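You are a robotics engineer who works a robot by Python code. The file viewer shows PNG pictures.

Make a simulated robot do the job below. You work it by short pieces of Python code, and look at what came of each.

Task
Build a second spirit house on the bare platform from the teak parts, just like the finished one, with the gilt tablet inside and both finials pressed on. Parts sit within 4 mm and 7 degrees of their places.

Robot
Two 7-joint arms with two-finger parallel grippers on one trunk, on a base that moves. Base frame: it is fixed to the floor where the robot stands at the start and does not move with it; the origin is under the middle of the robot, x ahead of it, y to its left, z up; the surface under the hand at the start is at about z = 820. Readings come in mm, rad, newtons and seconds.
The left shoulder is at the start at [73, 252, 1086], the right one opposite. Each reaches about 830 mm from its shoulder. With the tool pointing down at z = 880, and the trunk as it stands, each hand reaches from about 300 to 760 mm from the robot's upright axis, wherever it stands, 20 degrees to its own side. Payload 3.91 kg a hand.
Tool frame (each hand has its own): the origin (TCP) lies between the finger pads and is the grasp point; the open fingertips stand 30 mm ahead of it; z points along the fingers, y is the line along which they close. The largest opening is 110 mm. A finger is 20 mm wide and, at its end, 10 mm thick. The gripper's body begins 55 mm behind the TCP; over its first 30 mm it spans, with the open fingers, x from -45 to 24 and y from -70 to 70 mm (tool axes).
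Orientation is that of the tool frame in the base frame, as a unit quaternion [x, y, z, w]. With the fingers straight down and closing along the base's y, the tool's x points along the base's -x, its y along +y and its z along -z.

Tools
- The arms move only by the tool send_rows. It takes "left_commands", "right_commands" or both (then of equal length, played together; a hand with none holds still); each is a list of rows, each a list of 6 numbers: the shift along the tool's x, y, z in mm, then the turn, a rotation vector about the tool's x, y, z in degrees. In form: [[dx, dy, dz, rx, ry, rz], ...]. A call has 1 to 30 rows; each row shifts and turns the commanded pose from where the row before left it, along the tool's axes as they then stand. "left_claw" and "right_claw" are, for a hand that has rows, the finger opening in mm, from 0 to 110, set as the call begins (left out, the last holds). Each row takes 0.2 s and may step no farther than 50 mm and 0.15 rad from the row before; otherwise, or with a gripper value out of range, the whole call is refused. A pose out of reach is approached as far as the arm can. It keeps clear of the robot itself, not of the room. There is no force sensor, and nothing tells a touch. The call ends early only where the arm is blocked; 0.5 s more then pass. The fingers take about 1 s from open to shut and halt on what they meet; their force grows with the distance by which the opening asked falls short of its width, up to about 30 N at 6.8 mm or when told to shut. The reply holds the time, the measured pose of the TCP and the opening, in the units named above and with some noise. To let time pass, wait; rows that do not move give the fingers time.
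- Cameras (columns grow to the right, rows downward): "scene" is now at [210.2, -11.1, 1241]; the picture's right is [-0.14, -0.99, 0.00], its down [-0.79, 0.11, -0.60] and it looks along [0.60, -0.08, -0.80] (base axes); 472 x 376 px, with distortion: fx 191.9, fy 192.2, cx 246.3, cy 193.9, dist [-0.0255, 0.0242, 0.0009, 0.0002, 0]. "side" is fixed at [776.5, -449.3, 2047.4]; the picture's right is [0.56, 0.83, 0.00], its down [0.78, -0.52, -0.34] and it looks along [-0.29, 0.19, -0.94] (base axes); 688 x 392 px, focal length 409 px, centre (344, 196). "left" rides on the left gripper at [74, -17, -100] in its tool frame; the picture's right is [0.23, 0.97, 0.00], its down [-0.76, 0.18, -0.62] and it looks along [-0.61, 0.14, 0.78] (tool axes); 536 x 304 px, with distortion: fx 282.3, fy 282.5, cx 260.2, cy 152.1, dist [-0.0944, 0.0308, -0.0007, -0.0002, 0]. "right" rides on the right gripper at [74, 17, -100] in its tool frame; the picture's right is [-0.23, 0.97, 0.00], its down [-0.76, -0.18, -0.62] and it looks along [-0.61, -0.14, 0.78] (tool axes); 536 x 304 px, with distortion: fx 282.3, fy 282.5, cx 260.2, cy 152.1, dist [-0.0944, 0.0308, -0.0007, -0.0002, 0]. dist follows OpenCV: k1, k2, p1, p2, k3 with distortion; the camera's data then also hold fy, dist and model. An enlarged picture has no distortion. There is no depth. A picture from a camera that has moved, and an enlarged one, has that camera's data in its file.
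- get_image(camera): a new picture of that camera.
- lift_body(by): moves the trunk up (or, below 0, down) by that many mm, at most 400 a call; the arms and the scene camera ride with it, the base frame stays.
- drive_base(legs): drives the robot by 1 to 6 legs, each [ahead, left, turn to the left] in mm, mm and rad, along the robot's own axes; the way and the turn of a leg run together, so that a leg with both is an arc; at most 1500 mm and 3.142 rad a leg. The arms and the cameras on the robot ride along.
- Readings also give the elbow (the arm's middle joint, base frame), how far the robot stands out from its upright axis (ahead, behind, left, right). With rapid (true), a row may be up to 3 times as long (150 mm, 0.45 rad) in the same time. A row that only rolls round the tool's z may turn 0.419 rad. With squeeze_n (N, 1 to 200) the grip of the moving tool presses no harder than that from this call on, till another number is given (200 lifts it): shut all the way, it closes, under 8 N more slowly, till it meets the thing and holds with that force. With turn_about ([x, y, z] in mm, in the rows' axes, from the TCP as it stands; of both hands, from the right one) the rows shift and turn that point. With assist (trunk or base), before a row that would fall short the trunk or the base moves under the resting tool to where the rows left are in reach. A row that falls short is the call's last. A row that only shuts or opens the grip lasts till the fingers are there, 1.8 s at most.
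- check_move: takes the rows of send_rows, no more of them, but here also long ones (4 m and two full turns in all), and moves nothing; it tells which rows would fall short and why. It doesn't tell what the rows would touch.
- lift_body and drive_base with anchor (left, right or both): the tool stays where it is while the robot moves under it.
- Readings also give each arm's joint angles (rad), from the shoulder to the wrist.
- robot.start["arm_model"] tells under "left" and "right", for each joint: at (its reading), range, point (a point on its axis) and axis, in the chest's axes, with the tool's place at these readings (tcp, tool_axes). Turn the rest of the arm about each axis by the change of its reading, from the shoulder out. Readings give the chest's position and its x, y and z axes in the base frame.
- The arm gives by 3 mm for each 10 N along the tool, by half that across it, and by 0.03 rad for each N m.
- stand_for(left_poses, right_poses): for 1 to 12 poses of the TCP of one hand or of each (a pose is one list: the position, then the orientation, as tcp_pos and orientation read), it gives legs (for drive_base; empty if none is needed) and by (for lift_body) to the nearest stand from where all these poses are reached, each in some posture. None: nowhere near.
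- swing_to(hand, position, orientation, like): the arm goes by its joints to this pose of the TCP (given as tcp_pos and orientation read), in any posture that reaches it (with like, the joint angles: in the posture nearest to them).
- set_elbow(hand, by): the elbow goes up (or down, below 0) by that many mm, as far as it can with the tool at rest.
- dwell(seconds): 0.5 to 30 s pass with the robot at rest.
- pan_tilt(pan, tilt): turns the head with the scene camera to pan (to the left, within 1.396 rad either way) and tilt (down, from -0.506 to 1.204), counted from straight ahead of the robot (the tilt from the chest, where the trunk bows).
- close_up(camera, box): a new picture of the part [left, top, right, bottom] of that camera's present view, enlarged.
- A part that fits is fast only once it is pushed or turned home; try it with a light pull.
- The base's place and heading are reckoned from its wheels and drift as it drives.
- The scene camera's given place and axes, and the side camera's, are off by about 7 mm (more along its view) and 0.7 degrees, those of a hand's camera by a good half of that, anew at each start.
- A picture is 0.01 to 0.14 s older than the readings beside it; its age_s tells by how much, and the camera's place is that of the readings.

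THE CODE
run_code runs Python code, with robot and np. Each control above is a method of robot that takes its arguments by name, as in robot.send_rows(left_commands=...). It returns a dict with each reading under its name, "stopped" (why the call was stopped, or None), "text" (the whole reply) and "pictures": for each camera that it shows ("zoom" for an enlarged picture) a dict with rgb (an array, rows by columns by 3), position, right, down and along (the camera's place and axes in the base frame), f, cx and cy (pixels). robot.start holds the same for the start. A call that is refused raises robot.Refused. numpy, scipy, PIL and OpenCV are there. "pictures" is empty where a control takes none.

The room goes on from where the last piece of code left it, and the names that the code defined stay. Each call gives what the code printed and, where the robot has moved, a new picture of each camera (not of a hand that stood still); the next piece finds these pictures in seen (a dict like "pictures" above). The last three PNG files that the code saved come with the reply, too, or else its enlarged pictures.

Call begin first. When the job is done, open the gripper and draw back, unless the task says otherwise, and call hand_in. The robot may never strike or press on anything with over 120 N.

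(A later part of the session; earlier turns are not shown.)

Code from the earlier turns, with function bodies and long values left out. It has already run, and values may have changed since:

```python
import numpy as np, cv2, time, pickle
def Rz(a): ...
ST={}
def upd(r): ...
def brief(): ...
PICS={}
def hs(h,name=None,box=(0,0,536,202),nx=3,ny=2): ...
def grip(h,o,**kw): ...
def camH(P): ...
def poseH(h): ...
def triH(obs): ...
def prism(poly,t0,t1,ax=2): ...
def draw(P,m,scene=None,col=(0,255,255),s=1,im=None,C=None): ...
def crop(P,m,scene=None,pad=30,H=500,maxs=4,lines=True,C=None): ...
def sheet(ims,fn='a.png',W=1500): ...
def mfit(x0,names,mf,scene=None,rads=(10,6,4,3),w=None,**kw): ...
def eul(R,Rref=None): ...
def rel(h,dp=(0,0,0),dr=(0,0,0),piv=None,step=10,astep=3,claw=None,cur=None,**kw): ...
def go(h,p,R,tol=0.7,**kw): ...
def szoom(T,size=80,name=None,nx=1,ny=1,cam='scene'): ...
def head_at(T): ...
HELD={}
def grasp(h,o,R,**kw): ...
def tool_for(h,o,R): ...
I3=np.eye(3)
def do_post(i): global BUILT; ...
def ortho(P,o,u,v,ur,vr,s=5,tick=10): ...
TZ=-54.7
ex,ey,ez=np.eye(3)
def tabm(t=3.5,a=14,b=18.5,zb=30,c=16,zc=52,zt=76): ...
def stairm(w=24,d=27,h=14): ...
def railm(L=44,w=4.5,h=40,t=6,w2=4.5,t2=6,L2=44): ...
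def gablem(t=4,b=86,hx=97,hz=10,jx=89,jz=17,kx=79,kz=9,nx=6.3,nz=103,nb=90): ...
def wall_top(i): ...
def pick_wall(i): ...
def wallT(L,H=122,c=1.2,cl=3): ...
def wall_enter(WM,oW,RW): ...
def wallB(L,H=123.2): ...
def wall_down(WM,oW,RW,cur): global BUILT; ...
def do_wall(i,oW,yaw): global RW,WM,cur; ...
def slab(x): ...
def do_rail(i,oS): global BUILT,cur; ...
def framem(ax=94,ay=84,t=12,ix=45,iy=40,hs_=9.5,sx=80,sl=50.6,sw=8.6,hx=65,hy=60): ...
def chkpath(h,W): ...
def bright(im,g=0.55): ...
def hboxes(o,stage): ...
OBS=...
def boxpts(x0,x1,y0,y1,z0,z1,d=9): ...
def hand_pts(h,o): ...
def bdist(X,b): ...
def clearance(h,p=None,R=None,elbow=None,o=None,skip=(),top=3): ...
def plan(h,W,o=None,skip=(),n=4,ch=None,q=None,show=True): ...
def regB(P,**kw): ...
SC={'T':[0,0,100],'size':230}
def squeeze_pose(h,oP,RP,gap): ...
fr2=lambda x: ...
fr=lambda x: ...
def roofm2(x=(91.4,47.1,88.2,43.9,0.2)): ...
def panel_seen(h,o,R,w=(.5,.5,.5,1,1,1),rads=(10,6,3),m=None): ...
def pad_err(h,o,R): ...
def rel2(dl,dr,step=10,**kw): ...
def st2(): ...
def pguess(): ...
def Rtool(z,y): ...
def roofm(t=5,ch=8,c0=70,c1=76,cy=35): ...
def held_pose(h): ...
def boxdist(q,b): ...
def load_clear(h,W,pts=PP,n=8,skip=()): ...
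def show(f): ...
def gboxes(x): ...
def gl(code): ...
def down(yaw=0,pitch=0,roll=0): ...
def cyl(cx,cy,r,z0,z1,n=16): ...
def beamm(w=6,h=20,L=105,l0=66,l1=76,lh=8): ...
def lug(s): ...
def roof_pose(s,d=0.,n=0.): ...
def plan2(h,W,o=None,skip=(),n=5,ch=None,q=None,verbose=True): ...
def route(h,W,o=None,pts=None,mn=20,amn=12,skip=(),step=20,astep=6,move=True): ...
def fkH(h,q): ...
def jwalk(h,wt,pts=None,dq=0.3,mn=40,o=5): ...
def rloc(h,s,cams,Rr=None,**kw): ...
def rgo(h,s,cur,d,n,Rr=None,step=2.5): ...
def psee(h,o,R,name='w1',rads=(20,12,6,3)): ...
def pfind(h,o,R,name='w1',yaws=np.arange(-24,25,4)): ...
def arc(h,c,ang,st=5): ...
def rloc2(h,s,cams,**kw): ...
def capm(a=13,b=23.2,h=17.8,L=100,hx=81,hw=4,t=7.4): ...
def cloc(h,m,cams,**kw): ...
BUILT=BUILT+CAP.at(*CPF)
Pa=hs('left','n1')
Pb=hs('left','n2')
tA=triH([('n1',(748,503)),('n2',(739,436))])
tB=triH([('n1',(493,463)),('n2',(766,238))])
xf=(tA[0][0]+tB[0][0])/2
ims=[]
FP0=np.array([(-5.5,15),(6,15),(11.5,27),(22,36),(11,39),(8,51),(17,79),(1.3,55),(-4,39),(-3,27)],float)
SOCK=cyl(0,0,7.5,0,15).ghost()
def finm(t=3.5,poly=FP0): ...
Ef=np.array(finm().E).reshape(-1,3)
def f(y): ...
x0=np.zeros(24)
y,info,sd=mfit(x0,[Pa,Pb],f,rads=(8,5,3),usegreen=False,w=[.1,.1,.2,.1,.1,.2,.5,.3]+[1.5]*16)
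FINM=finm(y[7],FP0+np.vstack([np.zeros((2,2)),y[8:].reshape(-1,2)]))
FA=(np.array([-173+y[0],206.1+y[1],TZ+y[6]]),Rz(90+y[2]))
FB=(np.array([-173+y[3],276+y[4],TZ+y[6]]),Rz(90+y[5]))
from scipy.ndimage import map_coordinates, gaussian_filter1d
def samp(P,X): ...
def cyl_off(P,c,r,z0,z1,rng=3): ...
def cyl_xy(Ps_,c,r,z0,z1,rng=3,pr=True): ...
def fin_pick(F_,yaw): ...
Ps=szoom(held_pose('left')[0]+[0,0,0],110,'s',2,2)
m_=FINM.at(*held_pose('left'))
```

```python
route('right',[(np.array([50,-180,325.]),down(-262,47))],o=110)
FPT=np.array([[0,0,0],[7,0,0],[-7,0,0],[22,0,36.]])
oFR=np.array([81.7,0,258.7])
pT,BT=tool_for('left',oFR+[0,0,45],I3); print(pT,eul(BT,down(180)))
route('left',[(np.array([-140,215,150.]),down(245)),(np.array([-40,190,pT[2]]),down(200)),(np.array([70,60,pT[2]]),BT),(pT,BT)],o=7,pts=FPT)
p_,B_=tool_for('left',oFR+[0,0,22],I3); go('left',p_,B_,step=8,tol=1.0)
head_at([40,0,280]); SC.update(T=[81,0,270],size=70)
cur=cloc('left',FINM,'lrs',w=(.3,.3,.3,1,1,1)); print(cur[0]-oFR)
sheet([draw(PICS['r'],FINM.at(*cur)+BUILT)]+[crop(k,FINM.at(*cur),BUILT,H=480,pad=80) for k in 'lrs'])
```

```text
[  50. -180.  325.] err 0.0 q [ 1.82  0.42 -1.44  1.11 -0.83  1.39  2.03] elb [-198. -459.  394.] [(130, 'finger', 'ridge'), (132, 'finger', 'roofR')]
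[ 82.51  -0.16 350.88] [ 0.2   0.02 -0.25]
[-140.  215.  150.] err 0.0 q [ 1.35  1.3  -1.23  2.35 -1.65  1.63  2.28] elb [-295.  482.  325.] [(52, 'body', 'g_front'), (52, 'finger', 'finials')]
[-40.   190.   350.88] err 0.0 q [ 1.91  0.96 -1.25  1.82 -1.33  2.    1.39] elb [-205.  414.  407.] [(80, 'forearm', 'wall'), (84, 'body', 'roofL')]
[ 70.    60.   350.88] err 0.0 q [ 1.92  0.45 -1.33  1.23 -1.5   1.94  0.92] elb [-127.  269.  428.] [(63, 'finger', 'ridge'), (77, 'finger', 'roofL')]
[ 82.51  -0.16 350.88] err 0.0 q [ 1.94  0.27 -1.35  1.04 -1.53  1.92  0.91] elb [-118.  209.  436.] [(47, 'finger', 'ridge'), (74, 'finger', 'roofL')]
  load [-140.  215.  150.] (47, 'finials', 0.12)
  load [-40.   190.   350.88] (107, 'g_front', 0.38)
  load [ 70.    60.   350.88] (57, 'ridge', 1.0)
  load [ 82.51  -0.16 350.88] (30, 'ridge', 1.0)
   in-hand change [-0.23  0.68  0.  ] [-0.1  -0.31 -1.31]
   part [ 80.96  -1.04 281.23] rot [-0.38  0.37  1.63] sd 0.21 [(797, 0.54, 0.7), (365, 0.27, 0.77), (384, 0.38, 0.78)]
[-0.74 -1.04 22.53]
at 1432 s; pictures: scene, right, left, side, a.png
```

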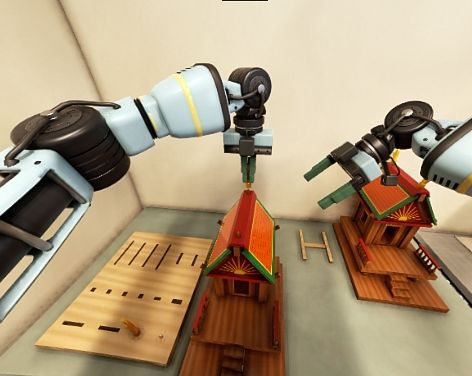

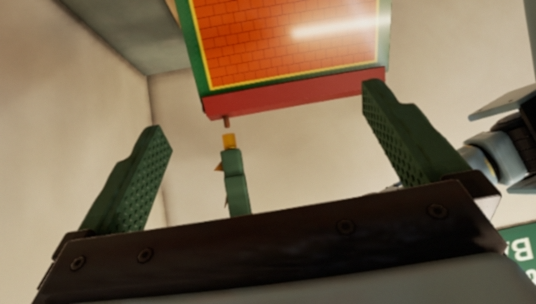

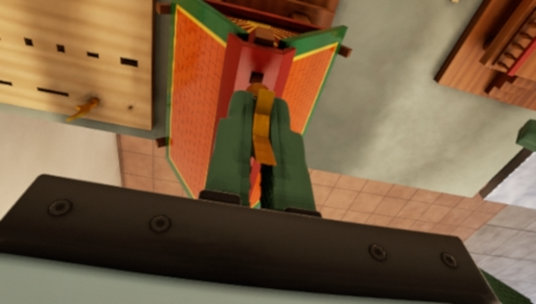

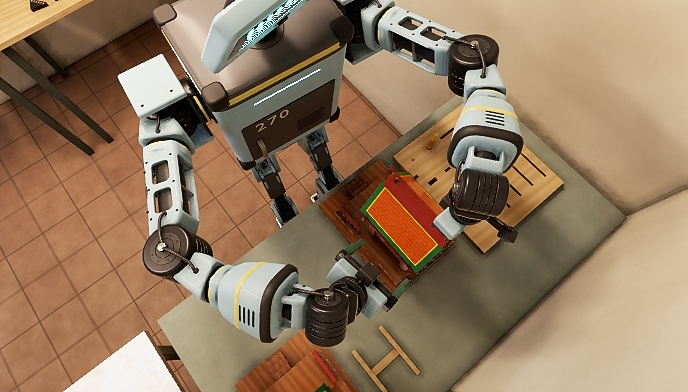

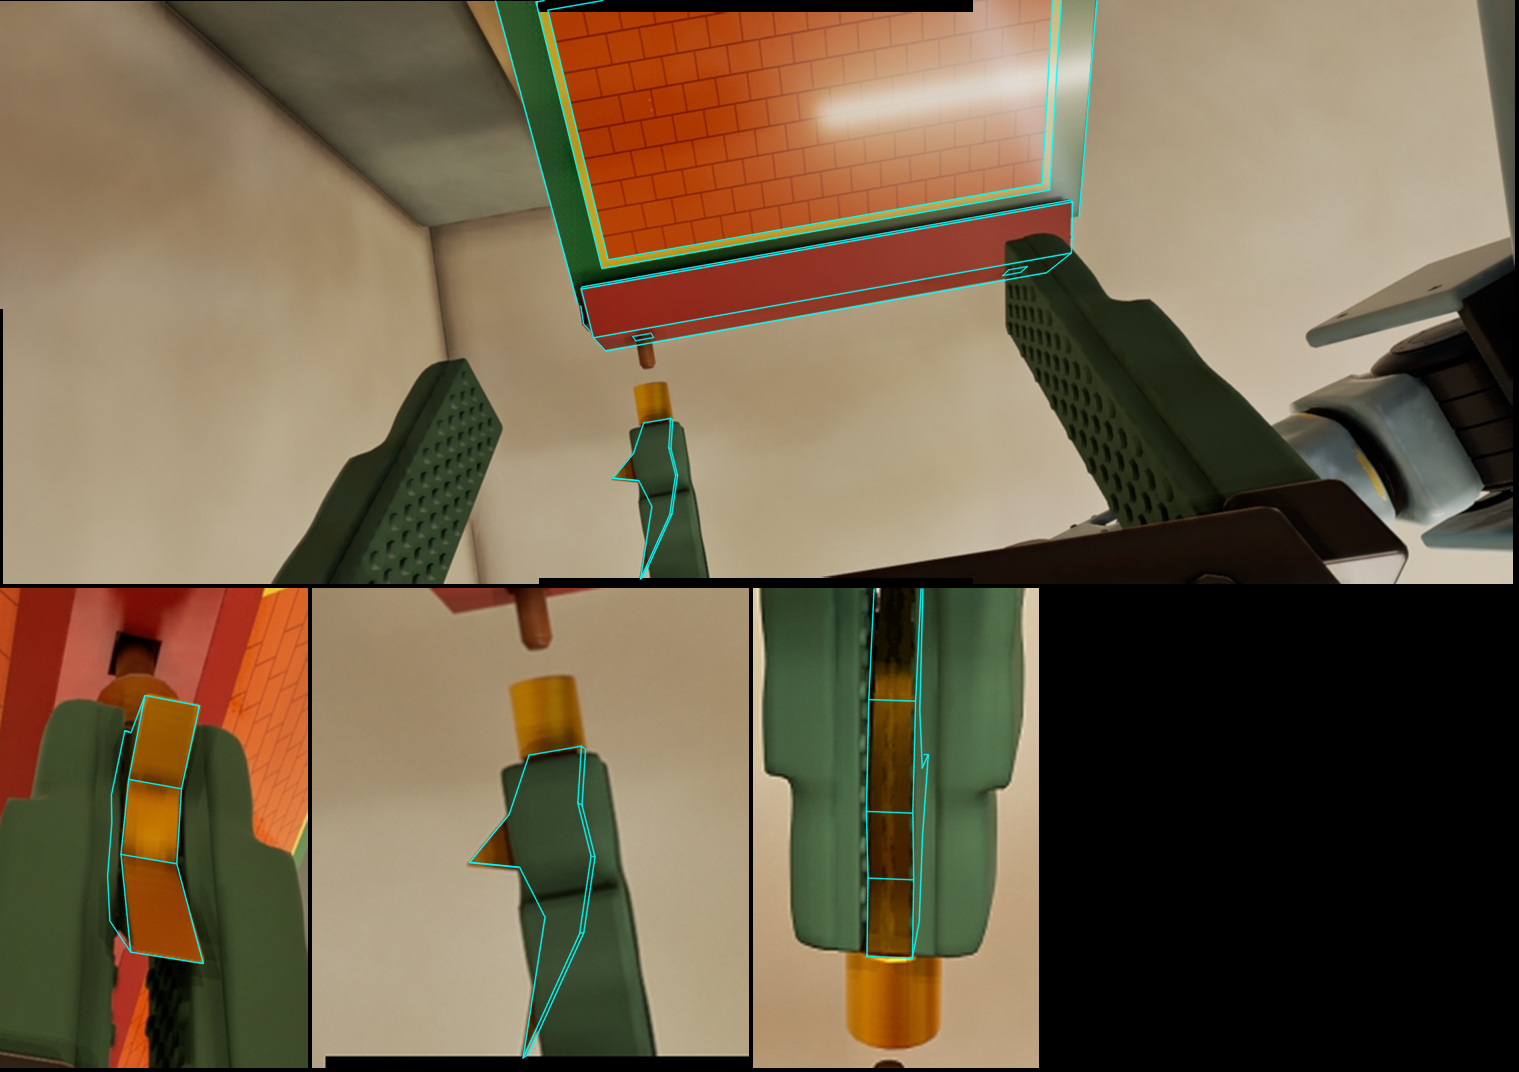

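```python
def fin_meas(o,R,pegs=True,show_=True):
    cur=cloc('left',FINM,'lrs',w=(.3,.3,.3,1,1,1),upd_held=False)
    z=cur[0][2]
    s_=cyl_xy('rs',cur[0],7.2,z+3,z+11,rng=2,pr=False)
    p_=cyl_xy('rs',o,3.3,263,min(270,z-4),rng=1.5,pr=False) if pegs else np.array(o[:2])
    print('  socket',s_,'peg',p_,'diff',s_-p_,'z above seat',round(z-o[2],2),'tcp',poseH('left')[0])
    if show_:
        ims=[ortho(PICS['r'],[o[0],o[1],0],ex,ez,(-14,14),(252,302),s=12,tick=2),ortho(PICS['s'],[o[0],o[1],0],-ey,ez,(-14,14),(252,302),s=12,tick=2)]
        sheet([bright(np.array(x),0.7) for x in ims])
    return cur,s_-p_
for k in range(4):
    cur,e=fin_meas(oFR,I3)
    if np.linalg.norm(e)<0.45 and k>0: break
    g=1 if k==0 else 0.6
    rel('left',[-e[0]*g,-e[1]*g,(oFR[2]+18.5-cur[0][2]) if k==0 else 0],step=1.5); upd(robot.dwell(seconds=0.5))
else: cur,e=fin_meas(oFR,I3)
```

```text
part [ 80.93  -1.09 281.18] rot [-0.42  0.36  1.99] sd 0.21 [(795, 0.54, 0.7), (370, 0.28, 0.79), (396, 0.41, 0.77)]
  socket [82.42 -0.8 ] peg [81.94 -0.12] diff [ 0.48 -0.68] z above seat 22.48 tcp [ 82.47   0.06 329.04]
   part [ 80.87  -0.6  277.3 ] rot [-0.6   0.46  3.02] sd 0.23 [(795, 0.6, 0.69), (372, 0.26, 0.8), (408, 0.49, 0.75)]
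  socket [82.26 -0.27] peg [81.93 -0.17] diff [ 0.33 -0.1 ] z above seat 18.6 tcp [ 83.16   1.   324.74]
at 1433 s; pictures: scene, left, side, a.png
```

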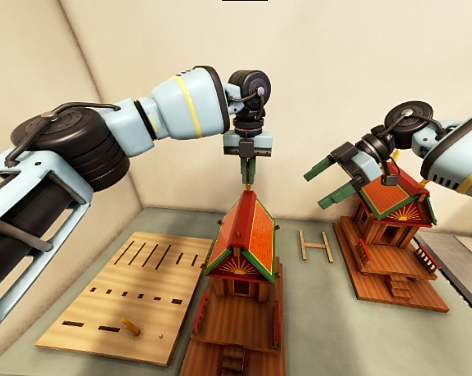

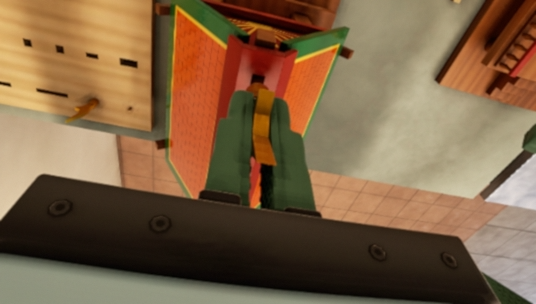

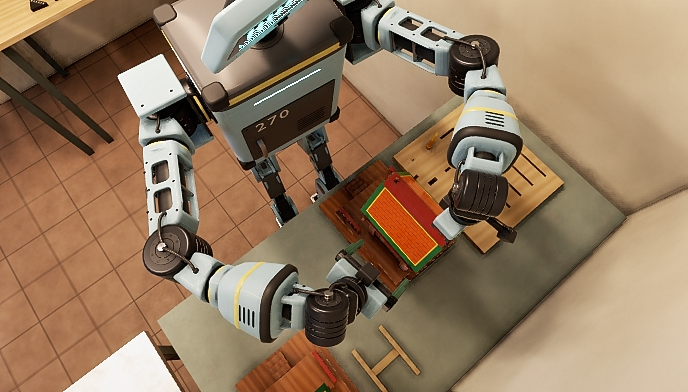

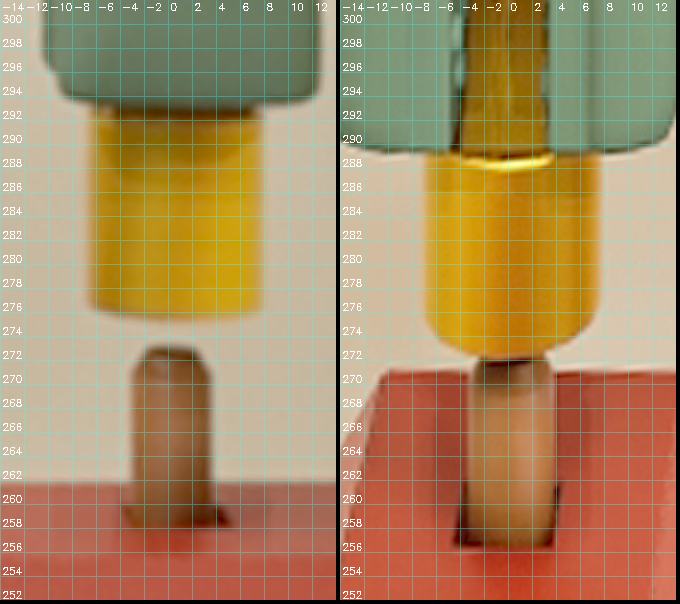

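```python
rel('left',[-0.2,0,-9],step=1.0); upd(robot.dwell(seconds=0.5)); cur,e=fin_meas(oFR,I3,pegs=False)
assert cur[0][2]-oFR[2]<12
rel('left',[0,0,-5],step=1.0); upd(robot.dwell(seconds=0.5)); cur,e=fin_meas(oFR,I3,pegs=False)
rel('left',[0,0,-4.5],step=1.0); upd(robot.dwell(seconds=0.5)); cur,e=fin_meas(oFR,I3,pegs=False)
```

```text
part [ 80.72   0.55 267.19] rot [ 0.24  0.38 -0.  ] sd 0.16 [(826, 0.53, 0.69), (375, 0.24, 0.75), (388, 0.46, 0.68)]
  socket [82.07  0.57] peg [81.7  0. ] diff [0.37 0.57] z above seat 8.49 tcp [ 81.75  -0.07 314.04]
   part [ 81.05   0.02 262.79] rot [0.37 0.37 6.55] sd 0.13 [(798, 0.59, 0.64), (371, 0.26, 0.84), (425, 0.44, 0.77)]
  socket [81.78 -0.24] peg [81.7  0. ] diff [ 0.08 -0.24] z above seat 4.09 tcp [ 81.06   1.1  310.04]
   part [ 80.79  -0.47 260.11] rot [-0.4  0.3  3.9] sd 0.26 [(821, 0.55, 0.67), (373, 0.25, 0.84), (407, 0.55, 0.72)]
  socket [81.66 -0.31] peg [81.7  0. ] diff [-0.04 -0.31] z above seat 1.41 tcp [ 80.84   0.92 306.64]
at 1439 s; pictures: scene, left, side, a.png
```

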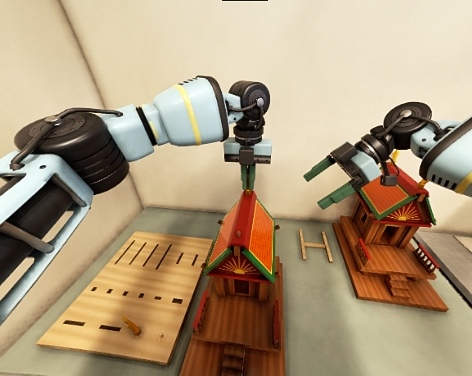

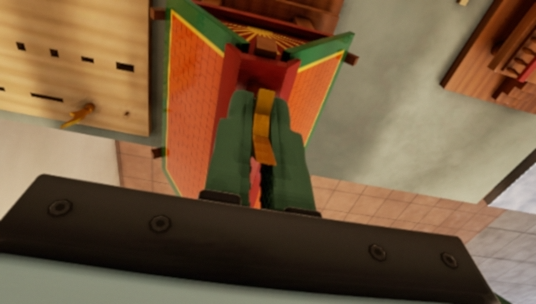

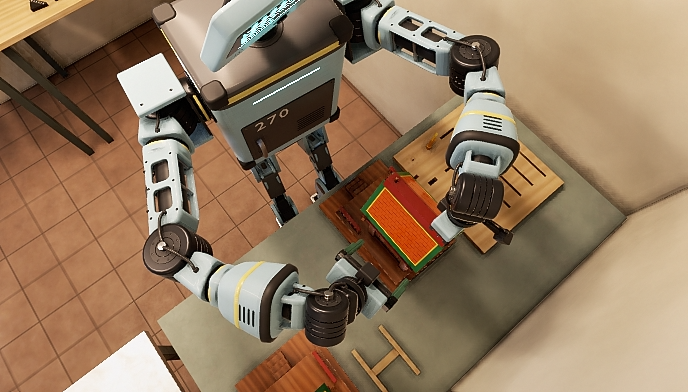

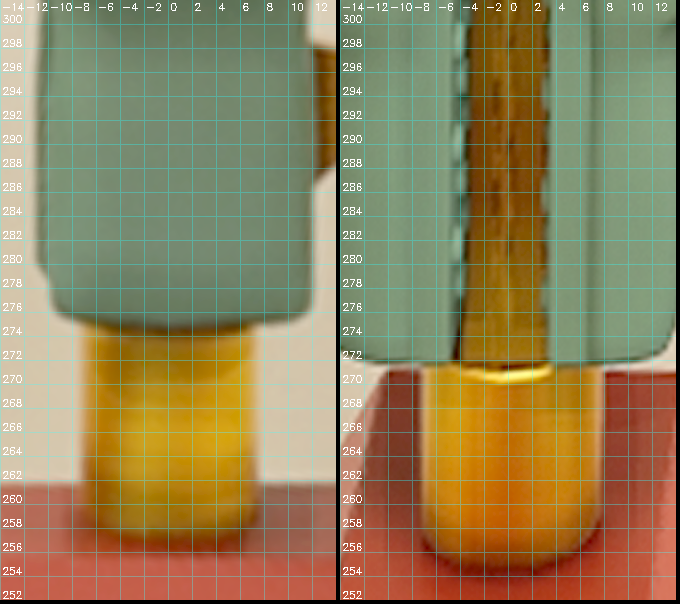

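```python
def joint_pic(o,label=''):
    Q=szoom([o[0],o[1],268],25,'j',1,1,cam='right')
    im=np.array(bright(np.array(ortho(Q,[o[0],o[1],0],ex,ez,(-11,11),(236,282),s=13,tick=2)),0.7))
    import cv2; cv2.putText(im,label,(60,40),cv2.FONT_HERSHEY_SIMPLEX,0.6,(255,255,255),2)
    zs=[]
    for j in range(2): upd(robot.dwell(seconds=0.5)); zs.append(poseH('left')[0])
    print(label,'tcp',np.mean(zs,0).round(2),ST['left_opening'])
    return im
ims=[joint_pic(oFR,'0')]
for k in range(2):
    rel('left',[0,0,-3.2],step=0.8); upd(robot.dwell(seconds=0.8)); ims.append(joint_pic(oFR,'press %d'%(k+1)))
sheet(ims)
```

```text
0 tcp [ 80.84   0.92 306.64] 6.5
press 1 tcp [ 81.25   0.93 306.54] 6.5
press 2 tcp [ 81.47   0.16 305.94] 6.5
at 1446 s; pictures: scene, side, a.png
```

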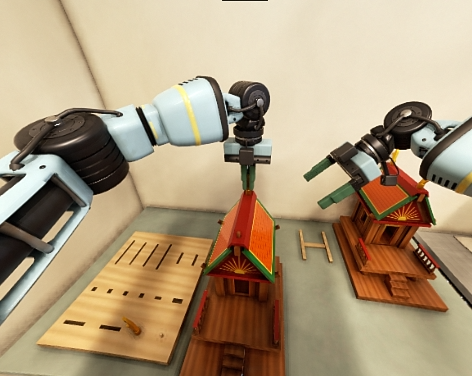

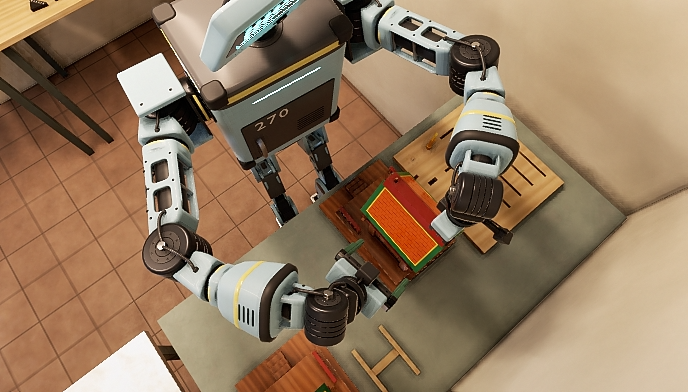

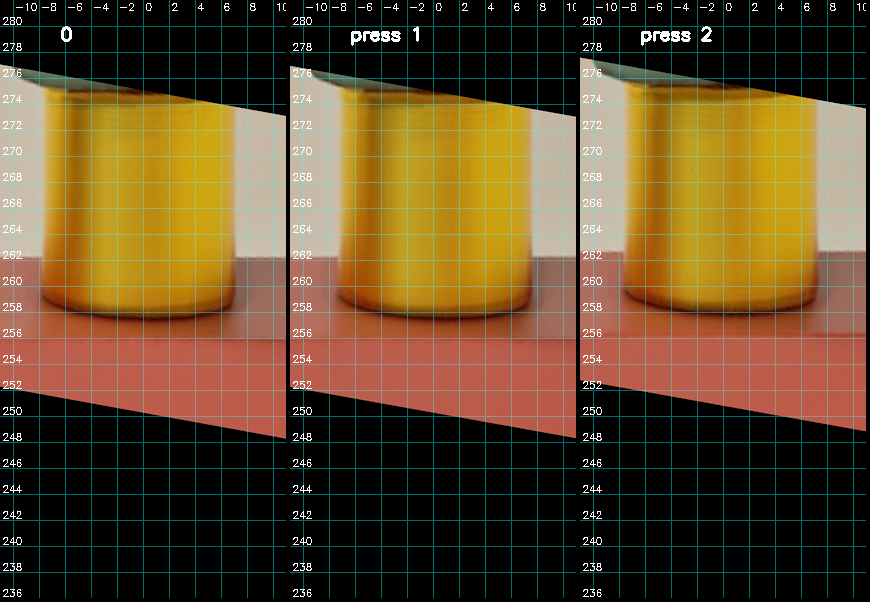

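```python
rel('left',[0,0,-3.0],step=0.8); upd(robot.dwell(seconds=0.8)); ims=[joint_pic(oFR,'press 3')]
rel('left',[0,0,9.8],step=1.2); upd(robot.dwell(seconds=0.5)); ims.append(joint_pic(oFR,'neutral'))
rel('left',[0,0,1.6],step=0.6); upd(robot.dwell(seconds=0.5)); ims.append(joint_pic(oFR,'pull 1.6'))
rel('left',[0,0,1.4],step=0.6); upd(robot.dwell(seconds=0.5)); ims.append(joint_pic(oFR,'pull 3'))
sheet(ims)
```

```text
press 3 tcp [ 81.46   0.01 305.84] 6.5
neutral tcp [ 81.68   0.24 308.74] 6.5
pull 1.6 tcp [ 81.97   0.11 308.74] 6.5
pull 3 tcp [ 81.85   0.92 309.84] 6.5
at 1458 s; pictures: scene, side, a.png
```

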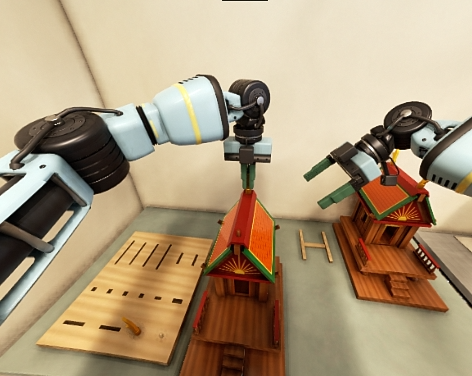

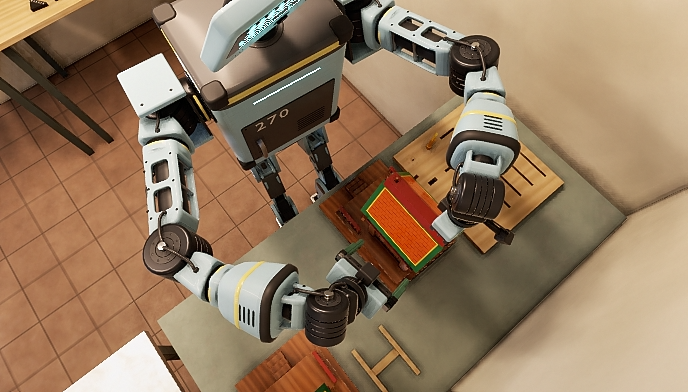

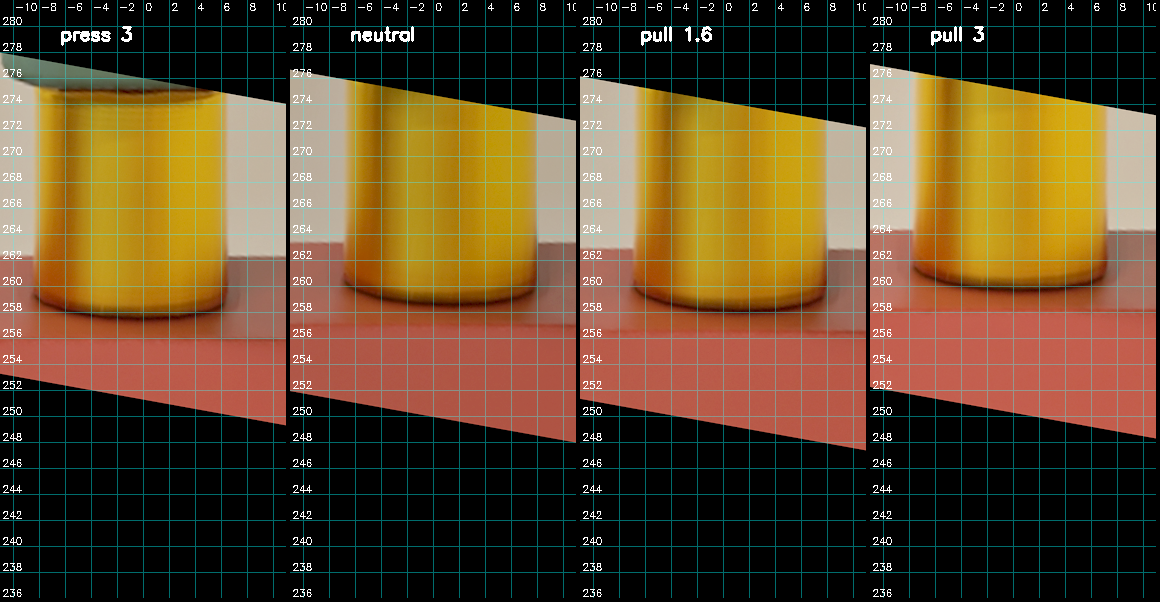

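```python
rel('left',[0,0,-7.5],step=1.0); upd(robot.dwell(seconds=0.5)); ims=[joint_pic(oFR,'reseat')]
rel('left',[0,0,3.0],step=1.0)
grip('left',30); upd(robot.dwell(seconds=0.6))
rel('left',[0,0,20],step=4); rel('left',[0,0,60],step=12)
ims.append(joint_pic(oFR,'free'))
OBS['fin_rear']=[np.array([72.,106,-8,8,258,340])]
route('left',[(np.array([40,130,380.]),down(170)),(np.array([-20,230,320.]),down(220,30)),(np.array([20,220,330.]),down(265,45))],o=30); grip('left',110)
SC.update(T=[40,0,280],size=140)
cur=cloc(None,FINM,'lrs',guess=(oFR,I3),w=(.3,.3,.3,.2,.2,.2)); FNR=cur
sheet(ims+[crop(k,FINM.at(*cur),BUILT,H=590,pad=50) for k in 'lrs'])
```

```text
reseat tcp [ 80.68   0.73 306.74] 6.5
free tcp [ 81.92   1.67 385.09] 29.7
[ 40. 130. 380.] err 0.0 q [ 2.12  0.66 -1.56  1.39 -1.29  1.88  0.71] elb [-166.  337.  469.] [(14, 'finger', 'fin_rear'), (80, 'finger', 'ridge')]
[-20. 230. 320.] err 0.0 q [ 2.02  1.   -1.64  1.44 -0.9   1.9   1.4 ] elb [-217.  425.  418.] [(109, 'body', 'fin_rear'), (116, 'finger', 'fin_rear')]
[ 20. 220. 330.] err 0.0 q [ 2.    1.15 -1.64  1.48 -0.74  1.47  1.96] elb [-253.  457.  402.] [(95, 'forearm', 'wall'), (168, 'finger', 'roofL')]
   part [ 81.76   0.08 260.17] rot [ 0.26 -0.44  0.3 ] sd 0.28 [(488, 0.25, 0.85), (410, 0.26, 0.8), (643, 0.31, 0.86)]
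at 1475 s; pictures: scene, left, side, a.png
```

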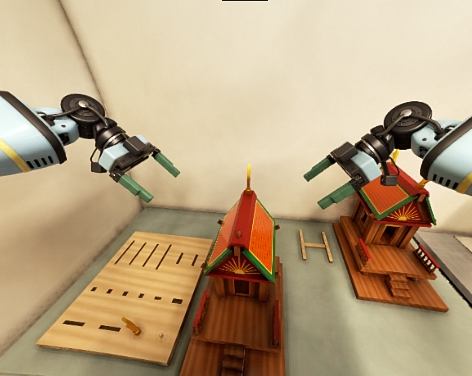

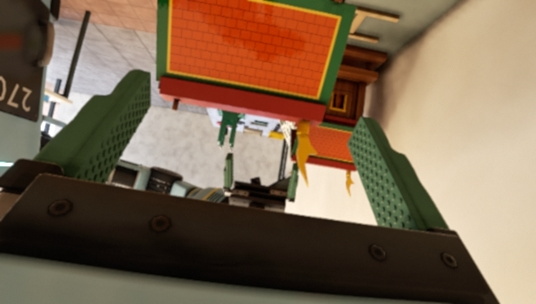

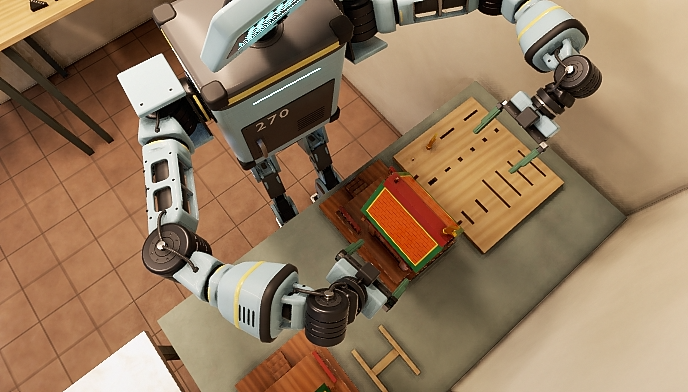

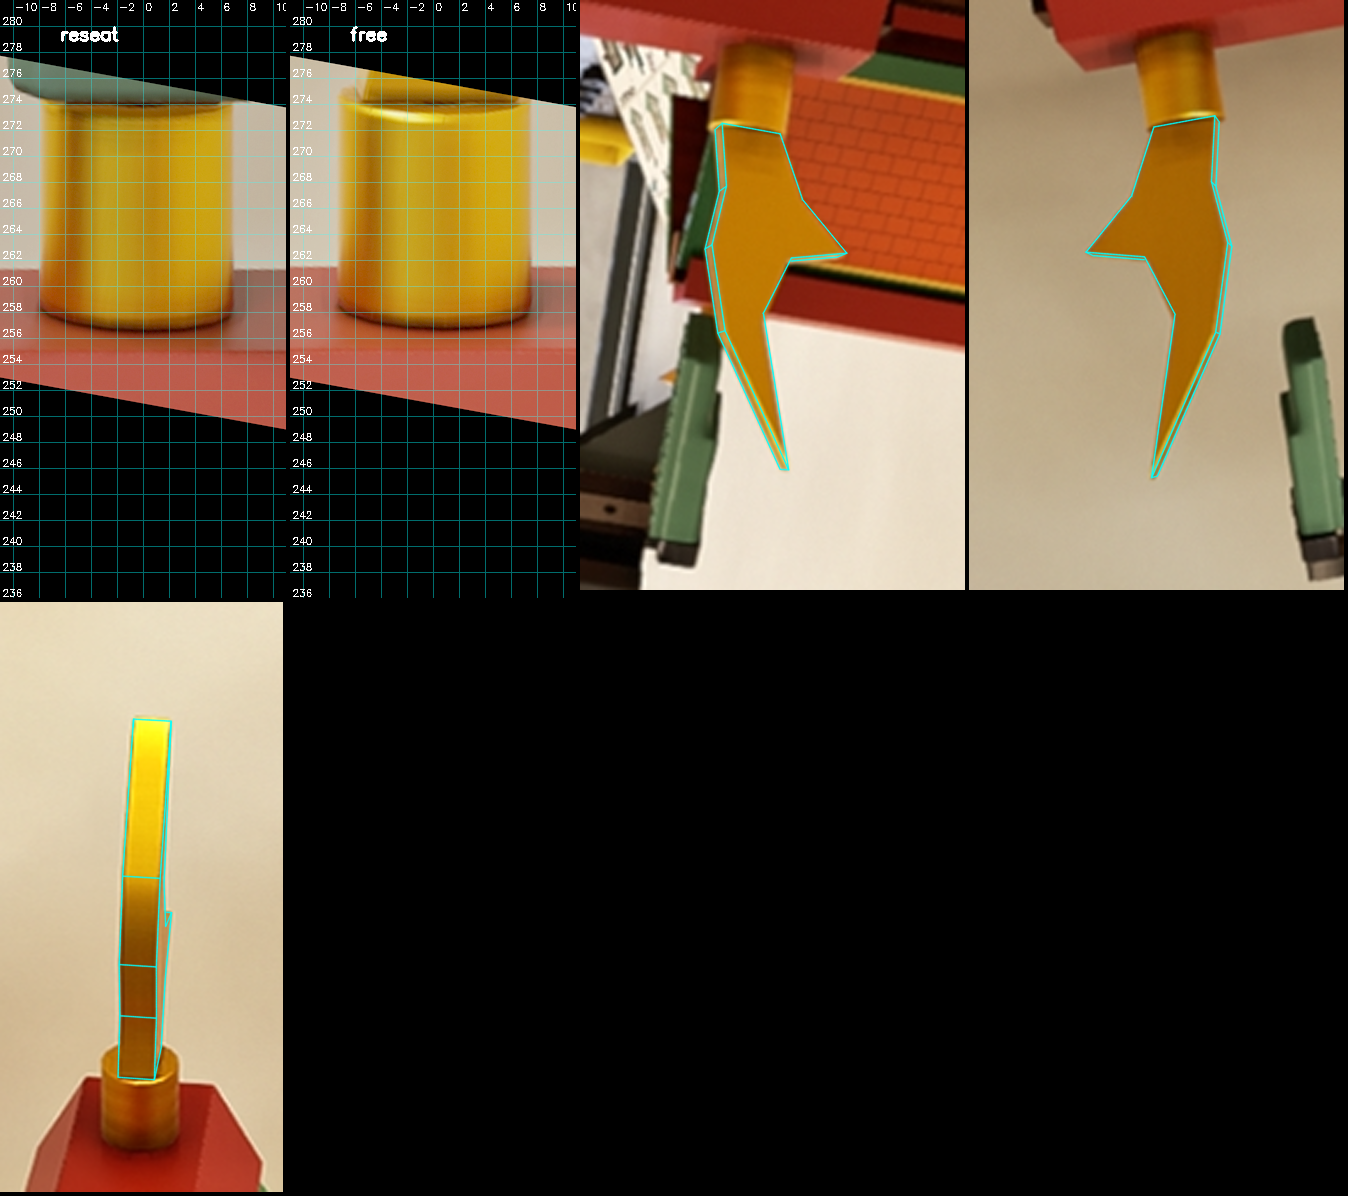

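```python
BUILT=BUILT+FINM.at(*FNR)
route('left',[(np.array([-60,260,220.]),down(200,15)),(np.array([-130,270,130.]),down(130))],o=110); grip('left',30)
OBS['finials']=[]
fin_pick(FB,90)
P=hs('left','n4')
m_=FINM.at(*held_pose('left'))
brief()
sheet([crop('n4',m_,H=500,pad=60)])
```

```text
[-60. 260. 220.] err 0.0 q [ 2.1   1.17 -1.91  1.82 -1.19  1.67  1.09] elb [-261.  461.  406.] [(91, 'forearm', 'wall'), (106, 'finger', 'g_front')]
[-130.  270.  130.] err 0.0 q [ 1.98  1.43 -1.99  2.27 -1.64  1.43  0.08] elb [-331.  500.  366.] [(52, 'forearm', 'wall'), (79, 'finger', 'finials')]
Traceback (most recent call last):
  File "code196", line 4, in <module>
    fin_pick(FB,90)
    ~~~~~~~~^^^^^^^
  File "code189", line 4, in fin_pick
    route('left',[(tcp+[0,0,75],Rt)],o=30,amn=10)
    ~~~~~^^^^^^^^^^^^^^^^^^^^^^^^^^^^^^^^^^^^^^^^
  File "code143", line 18, in route
    m,em,q=plan2(h,W,o=o,skip=skip); c=chkpath(h,W)
           ~~~~~^^^^^^^^^^^^^^^^^^^
  File "code143", line 11, in plan2
    worst+=clearance(h,pp,RR,b2h(fk(h,q,ch)[2][3]),o,skip)
           ~~~~~~~~~^^^^^^^^^^^^^^^^^^^^^^^^^^^^^^^^^^^^^^
ValueError: min() iterable argument is empty
at 1484 s; pictures: scene, left, side
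```

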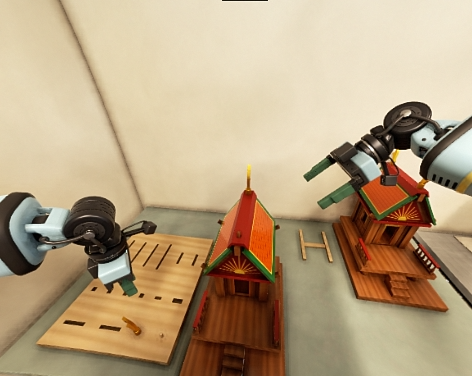

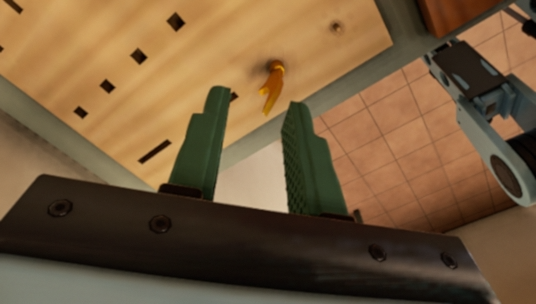

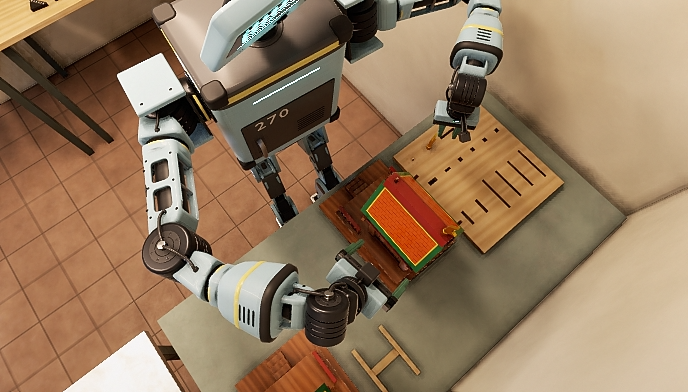

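```python
del OBS['finials']
fin_pick(FB,90)
P=hs('left','n4')
m_=FINM.at(*held_pose('left'))
brief()
sheet([crop('n4',m_,H=500,pad=60)])
```

```text
[-172.62  277.23   67.75] err 0.0 q [ 1.78  1.51 -2.01  2.35 -1.84  1.3  -0.58] elb [-358.  507.  347.] [(45, 'forearm', 'wall'), (84, 'camera', 'g_front')]
  refit [-0.38 -0.06 -0.51 -0.34] [(94, 0.37, 0.84)]
[-173.    277.21   -7.25] err 0.0 q [ 1.58  1.41 -2.06  2.24 -2.01  1.11 -0.52] elb [-330.  497.  332.] [(18, 'finger', 'tray'), (37, 'finger', 'table')]
at (array([ 0.52, -0.52, -0.74]), array([ 0.02,  0.02, -0.15]))
opening 6.6 in hand [ 1.    0.5  46.56]
  after 6 mm [-1.25  0.13  6.19]
left [416.9 117.5 945.3] z [-0.  0. -1.] y [-1.   -0.09 -0.  ] open 6.6 q [ 1.63  1.49 -1.94  2.33 -1.9   1.25 -0.57] elb [219.0, 330.0, 1237.3]
right [ 684.5 -316.4 1220.8] z [-0.17  0.71 -0.69] y [-0.97 -0.23  0.  ] open 110.1 q [ 1.83  0.42 -1.45  1.11 -0.82  1.39  2.02] elb [461.9, -617.8, 1294.8]
base [145.6, -252.2, -0.01] chest [133.6, -253.0, 1257.6] [0.9892, -0.0146, -0.1456] trunk [-509.0, 5.0]
at 1502 s; pictures: scene, left, side, a.png
```

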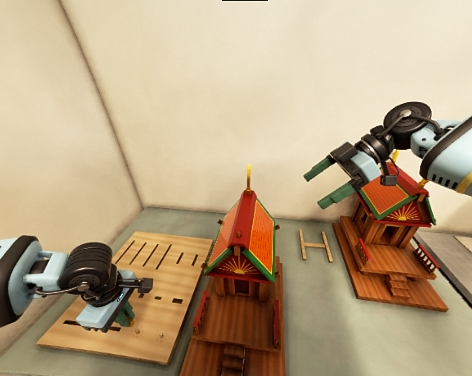

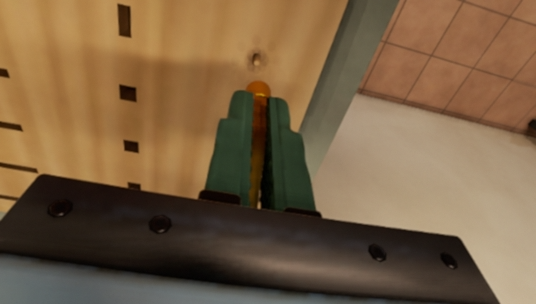

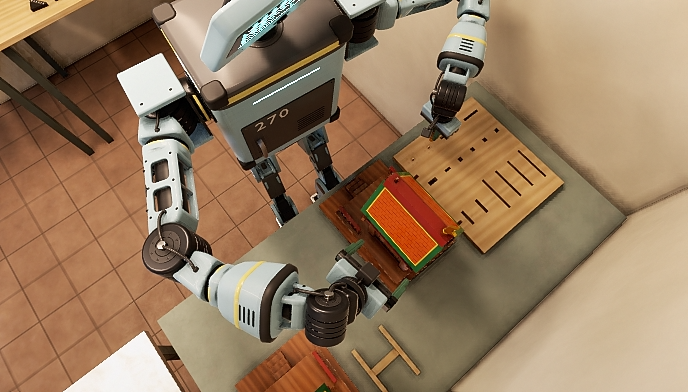

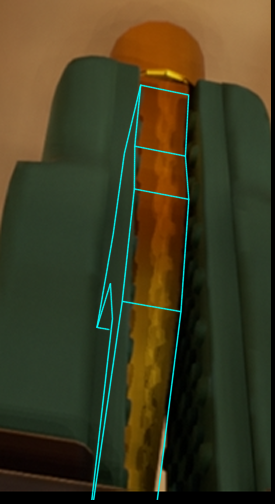

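```python
route('right',[(np.array([-50,-185,325.]),down(-270,47))],o=110)
oFF=np.array([-80.2,0,258.7]); RFF=Rz(180)
pT,BT=tool_for('left',oFF+[0,0,45],RFF); print(pT,eul(BT,down(180)))
route('left',[(np.array([-130,260,170.]),down(120)),(np.array([-70,190,pT[2]]),down(165)),(np.array([-80,70,pT[2]]),BT),(pT,BT)],o=7,pts=FPT)
p_,B_=tool_for('left',oFF+[0,0,22],RFF); go('left',p_,B_,step=8,tol=1.0)
head_at([-30,0,290]); SC.update(T=[-80,0,255],size=90)
def fin_meas(o,R,pegs=True,show_=True):
    cur=cloc('left',FINM,'lrs',w=(.3,.3,.3,1,1,1),upd_held=False)
    z=cur[0][2]
    s_=cyl_xy('rs',cur[0],7.2,z+2,z+9,rng=2.5,pr=True)
    p_=cyl_xy('rs',o,3.3,262,min(269,z-6),rng=1.5,pr=True) if pegs else np.array(o[:2])
    print('  socket',s_,'peg',p_,'diff',s_-p_,'z above seat',round(z-1.2-o[2],2),'tcp',poseH('left')[0])
    if show_:
        ims=[ortho(PICS['r'],[o[0],o[1],0],ex,ez,(-14,14),(252,302),s=12,tick=2),ortho(PICS['s'],[o[0],o[1],0],-ey,ez,(-14,14),(252,302),s=12,tick=2)]
        sheet([bright(np.array(x),0.7) for x in ims]+[crop('s',FINM.at(*cur),BUILT,H=600,pad=80)])
    return cur,s_-p_
cur,e=fin_meas(oFF,RFF)
```

```text
[ -50. -185.  325.] err 0.0 q [ 1.87  0.73 -1.49  1.74 -0.9   1.09  2.39] elb [-259. -545.  400.] [(132, 'finger', 'ridge'), (134, 'finger', 'roofR')]
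[-81.18   0.02 350.26] [-0.02  0.02 -0.15]
[-130.  260.  170.] err 0.0 q [ 1.87  1.42 -1.72  2.28 -1.55  1.55 -0.07] elb [-327.  497.  365.] [(47, 'forearm', 'wall'), (82, 'camera', 'g_front')]
[-70.   190.   350.26] err 0.0 q [ 2.18  1.03 -1.57  1.92 -1.2   1.85  0.8 ] elb [-237.  432.  445.] [(63, 'forearm', 'wall'), (133, 'finger', 'g_front')]
[-80.    70.   350.26] err 0.0 q [ 2.19  0.72 -1.6   1.9  -1.14  1.73  1.31] elb [-183.  355.  480.] [(69, 'finger', 'ridge'), (79, 'finger', 'roofL')]
[-81.18   0.02 350.26] err 0.0 q [ 2.18  0.53 -1.59  1.8  -1.13  1.68  1.4 ] elb [-159.  295.  493.] [(46, 'finger', 'ridge'), (73, 'finger', 'roofL')]
  load [-130.  260.  170.] (71, 'tray', 0.12)
  load [-70.   190.   350.26] (137, 'g_front', 0.5)
  load [-80.    70.   350.26] (64, 'ridge', 1.0)
  load [-81.18   0.02 350.26] (30, 'ridge', 1.0)
   part [-78.84  -0.85 279.62] rot [   0.5     0.47 -179.55] sd 0.18 [(404, 0.35, 0.78), (510, 0.42, 0.81), (1021, 0.44, 0.68)]
     cyl right -0.95 [1.   0.03] r 7.1 sc 0.371
     cyl scene 0.1 [ 0.18 -0.98] r 7.4 sc 0.278
     cyl right -0.15 [1.   0.03] r 3.2 sc 0.582
     cyl scene -0.1 [ 0.18 -0.98] r 3.5 sc 0.395
  socket [-79.78  -1.12] peg [-80.35   0.07] diff [ 0.57 -1.19] z above seat 19.72 tcp [-81.33  -0.39 327.64]
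at 1518 s; pictures: scene, right, left, side, a.png
```

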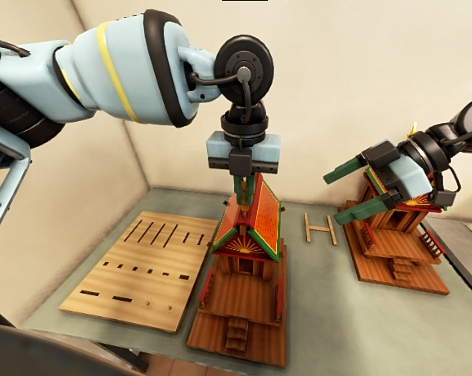

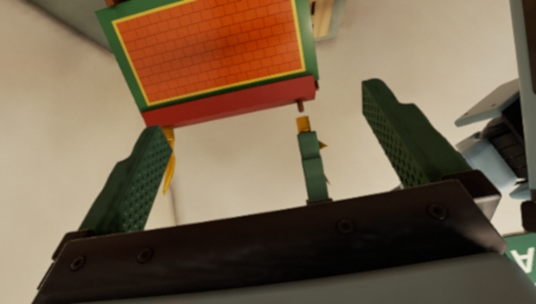

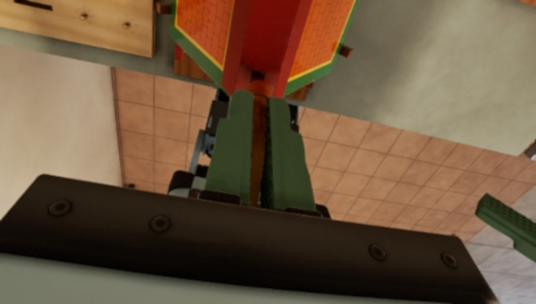

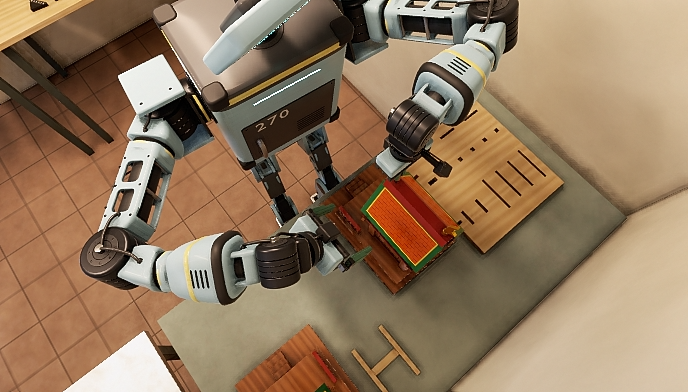

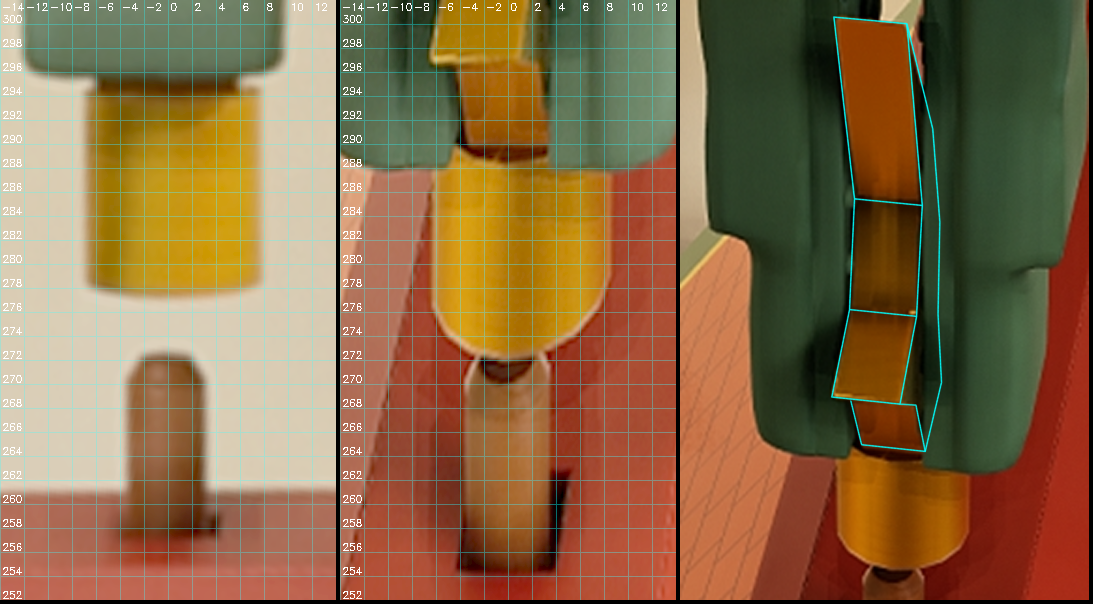

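```python
import inspect
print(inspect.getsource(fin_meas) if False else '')
rel('left',[-e[0],-e[1],-2])
cur,e=fin_meas(oFF,RFF)
print(cur,e,poseH('left'))
```

```text
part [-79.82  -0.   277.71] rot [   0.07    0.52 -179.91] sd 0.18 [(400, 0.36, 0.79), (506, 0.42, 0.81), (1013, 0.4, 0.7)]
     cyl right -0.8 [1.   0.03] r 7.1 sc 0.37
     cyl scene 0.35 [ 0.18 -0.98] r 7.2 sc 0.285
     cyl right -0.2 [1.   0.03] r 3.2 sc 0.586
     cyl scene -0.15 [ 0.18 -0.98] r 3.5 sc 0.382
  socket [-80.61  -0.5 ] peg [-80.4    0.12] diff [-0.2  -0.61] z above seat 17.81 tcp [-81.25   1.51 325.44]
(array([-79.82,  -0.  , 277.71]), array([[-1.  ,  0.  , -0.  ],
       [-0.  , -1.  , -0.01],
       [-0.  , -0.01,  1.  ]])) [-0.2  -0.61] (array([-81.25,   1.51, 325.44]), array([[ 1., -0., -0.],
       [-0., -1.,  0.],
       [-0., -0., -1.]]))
at 1519 s; pictures: scene, side, a.png
```

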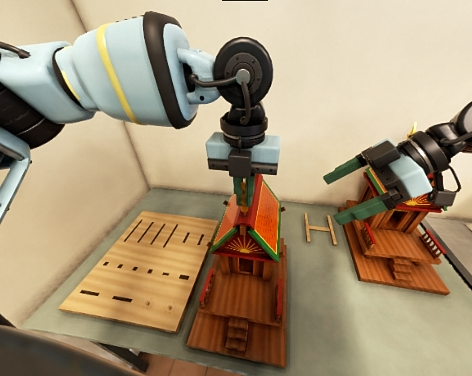

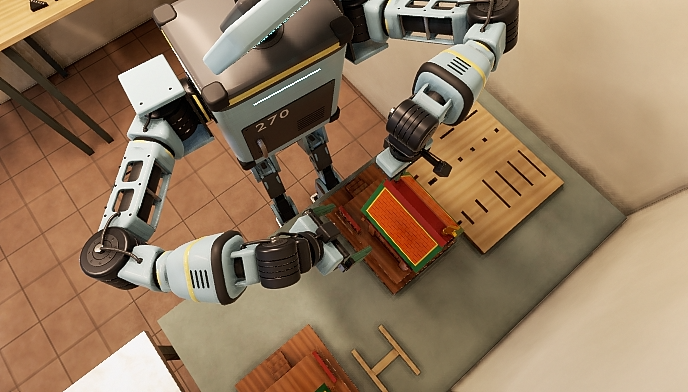

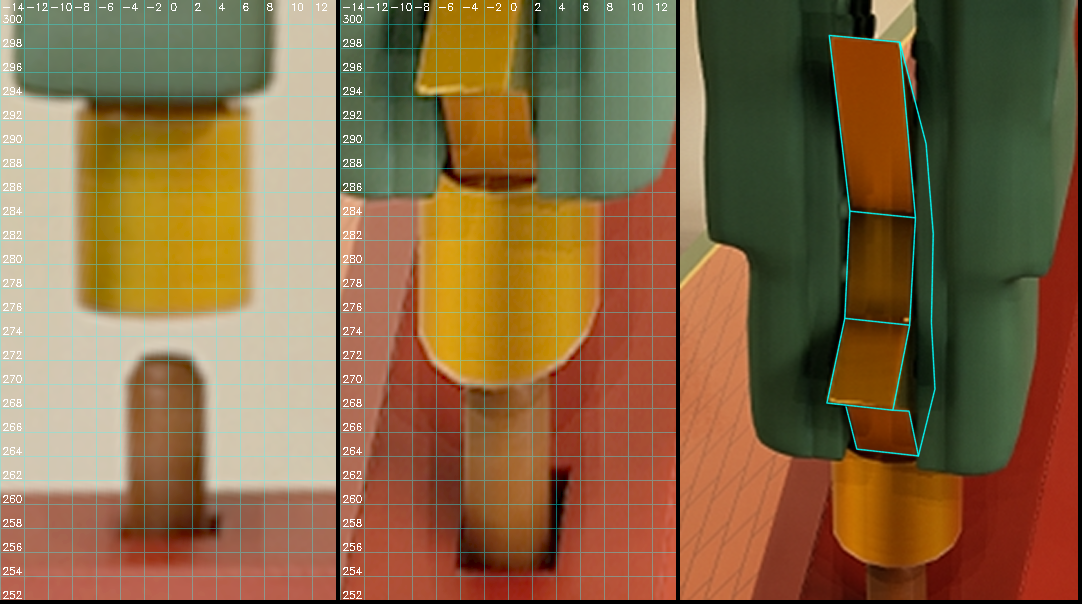

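```python
rel('left',[-0.6*e[0],-0.6*e[1],-1.5])
cur,e=fin_meas(oFF,RFF)
print(e,poseH('left')[0])
```

```text
part [-80.52   0.42 276.83] rot [   0.08    0.46 -179.74] sd 0.19 [(398, 0.36, 0.79), (506, 0.4, 0.82), (1024, 0.45, 0.68)]
     cyl right -0.15 [1.   0.04] r 7.1 sc 0.349
     cyl scene 0.35 [ 0.18 -0.98] r 7.1 sc 0.273
     cyl right -0.2 [1.   0.03] r 3.2 sc 0.553
     cyl scene -0.1 [ 0.18 -0.98] r 3.5 sc 0.397
  socket [-80.66   0.04] peg [-80.4    0.06] diff [-0.25 -0.03] z above seat 16.93 tcp [-81.26   2.42 324.14]
[-0.25 -0.03] [-81.26   2.42 324.14]
at 1519 s; pictures: scene, side, a.png
```

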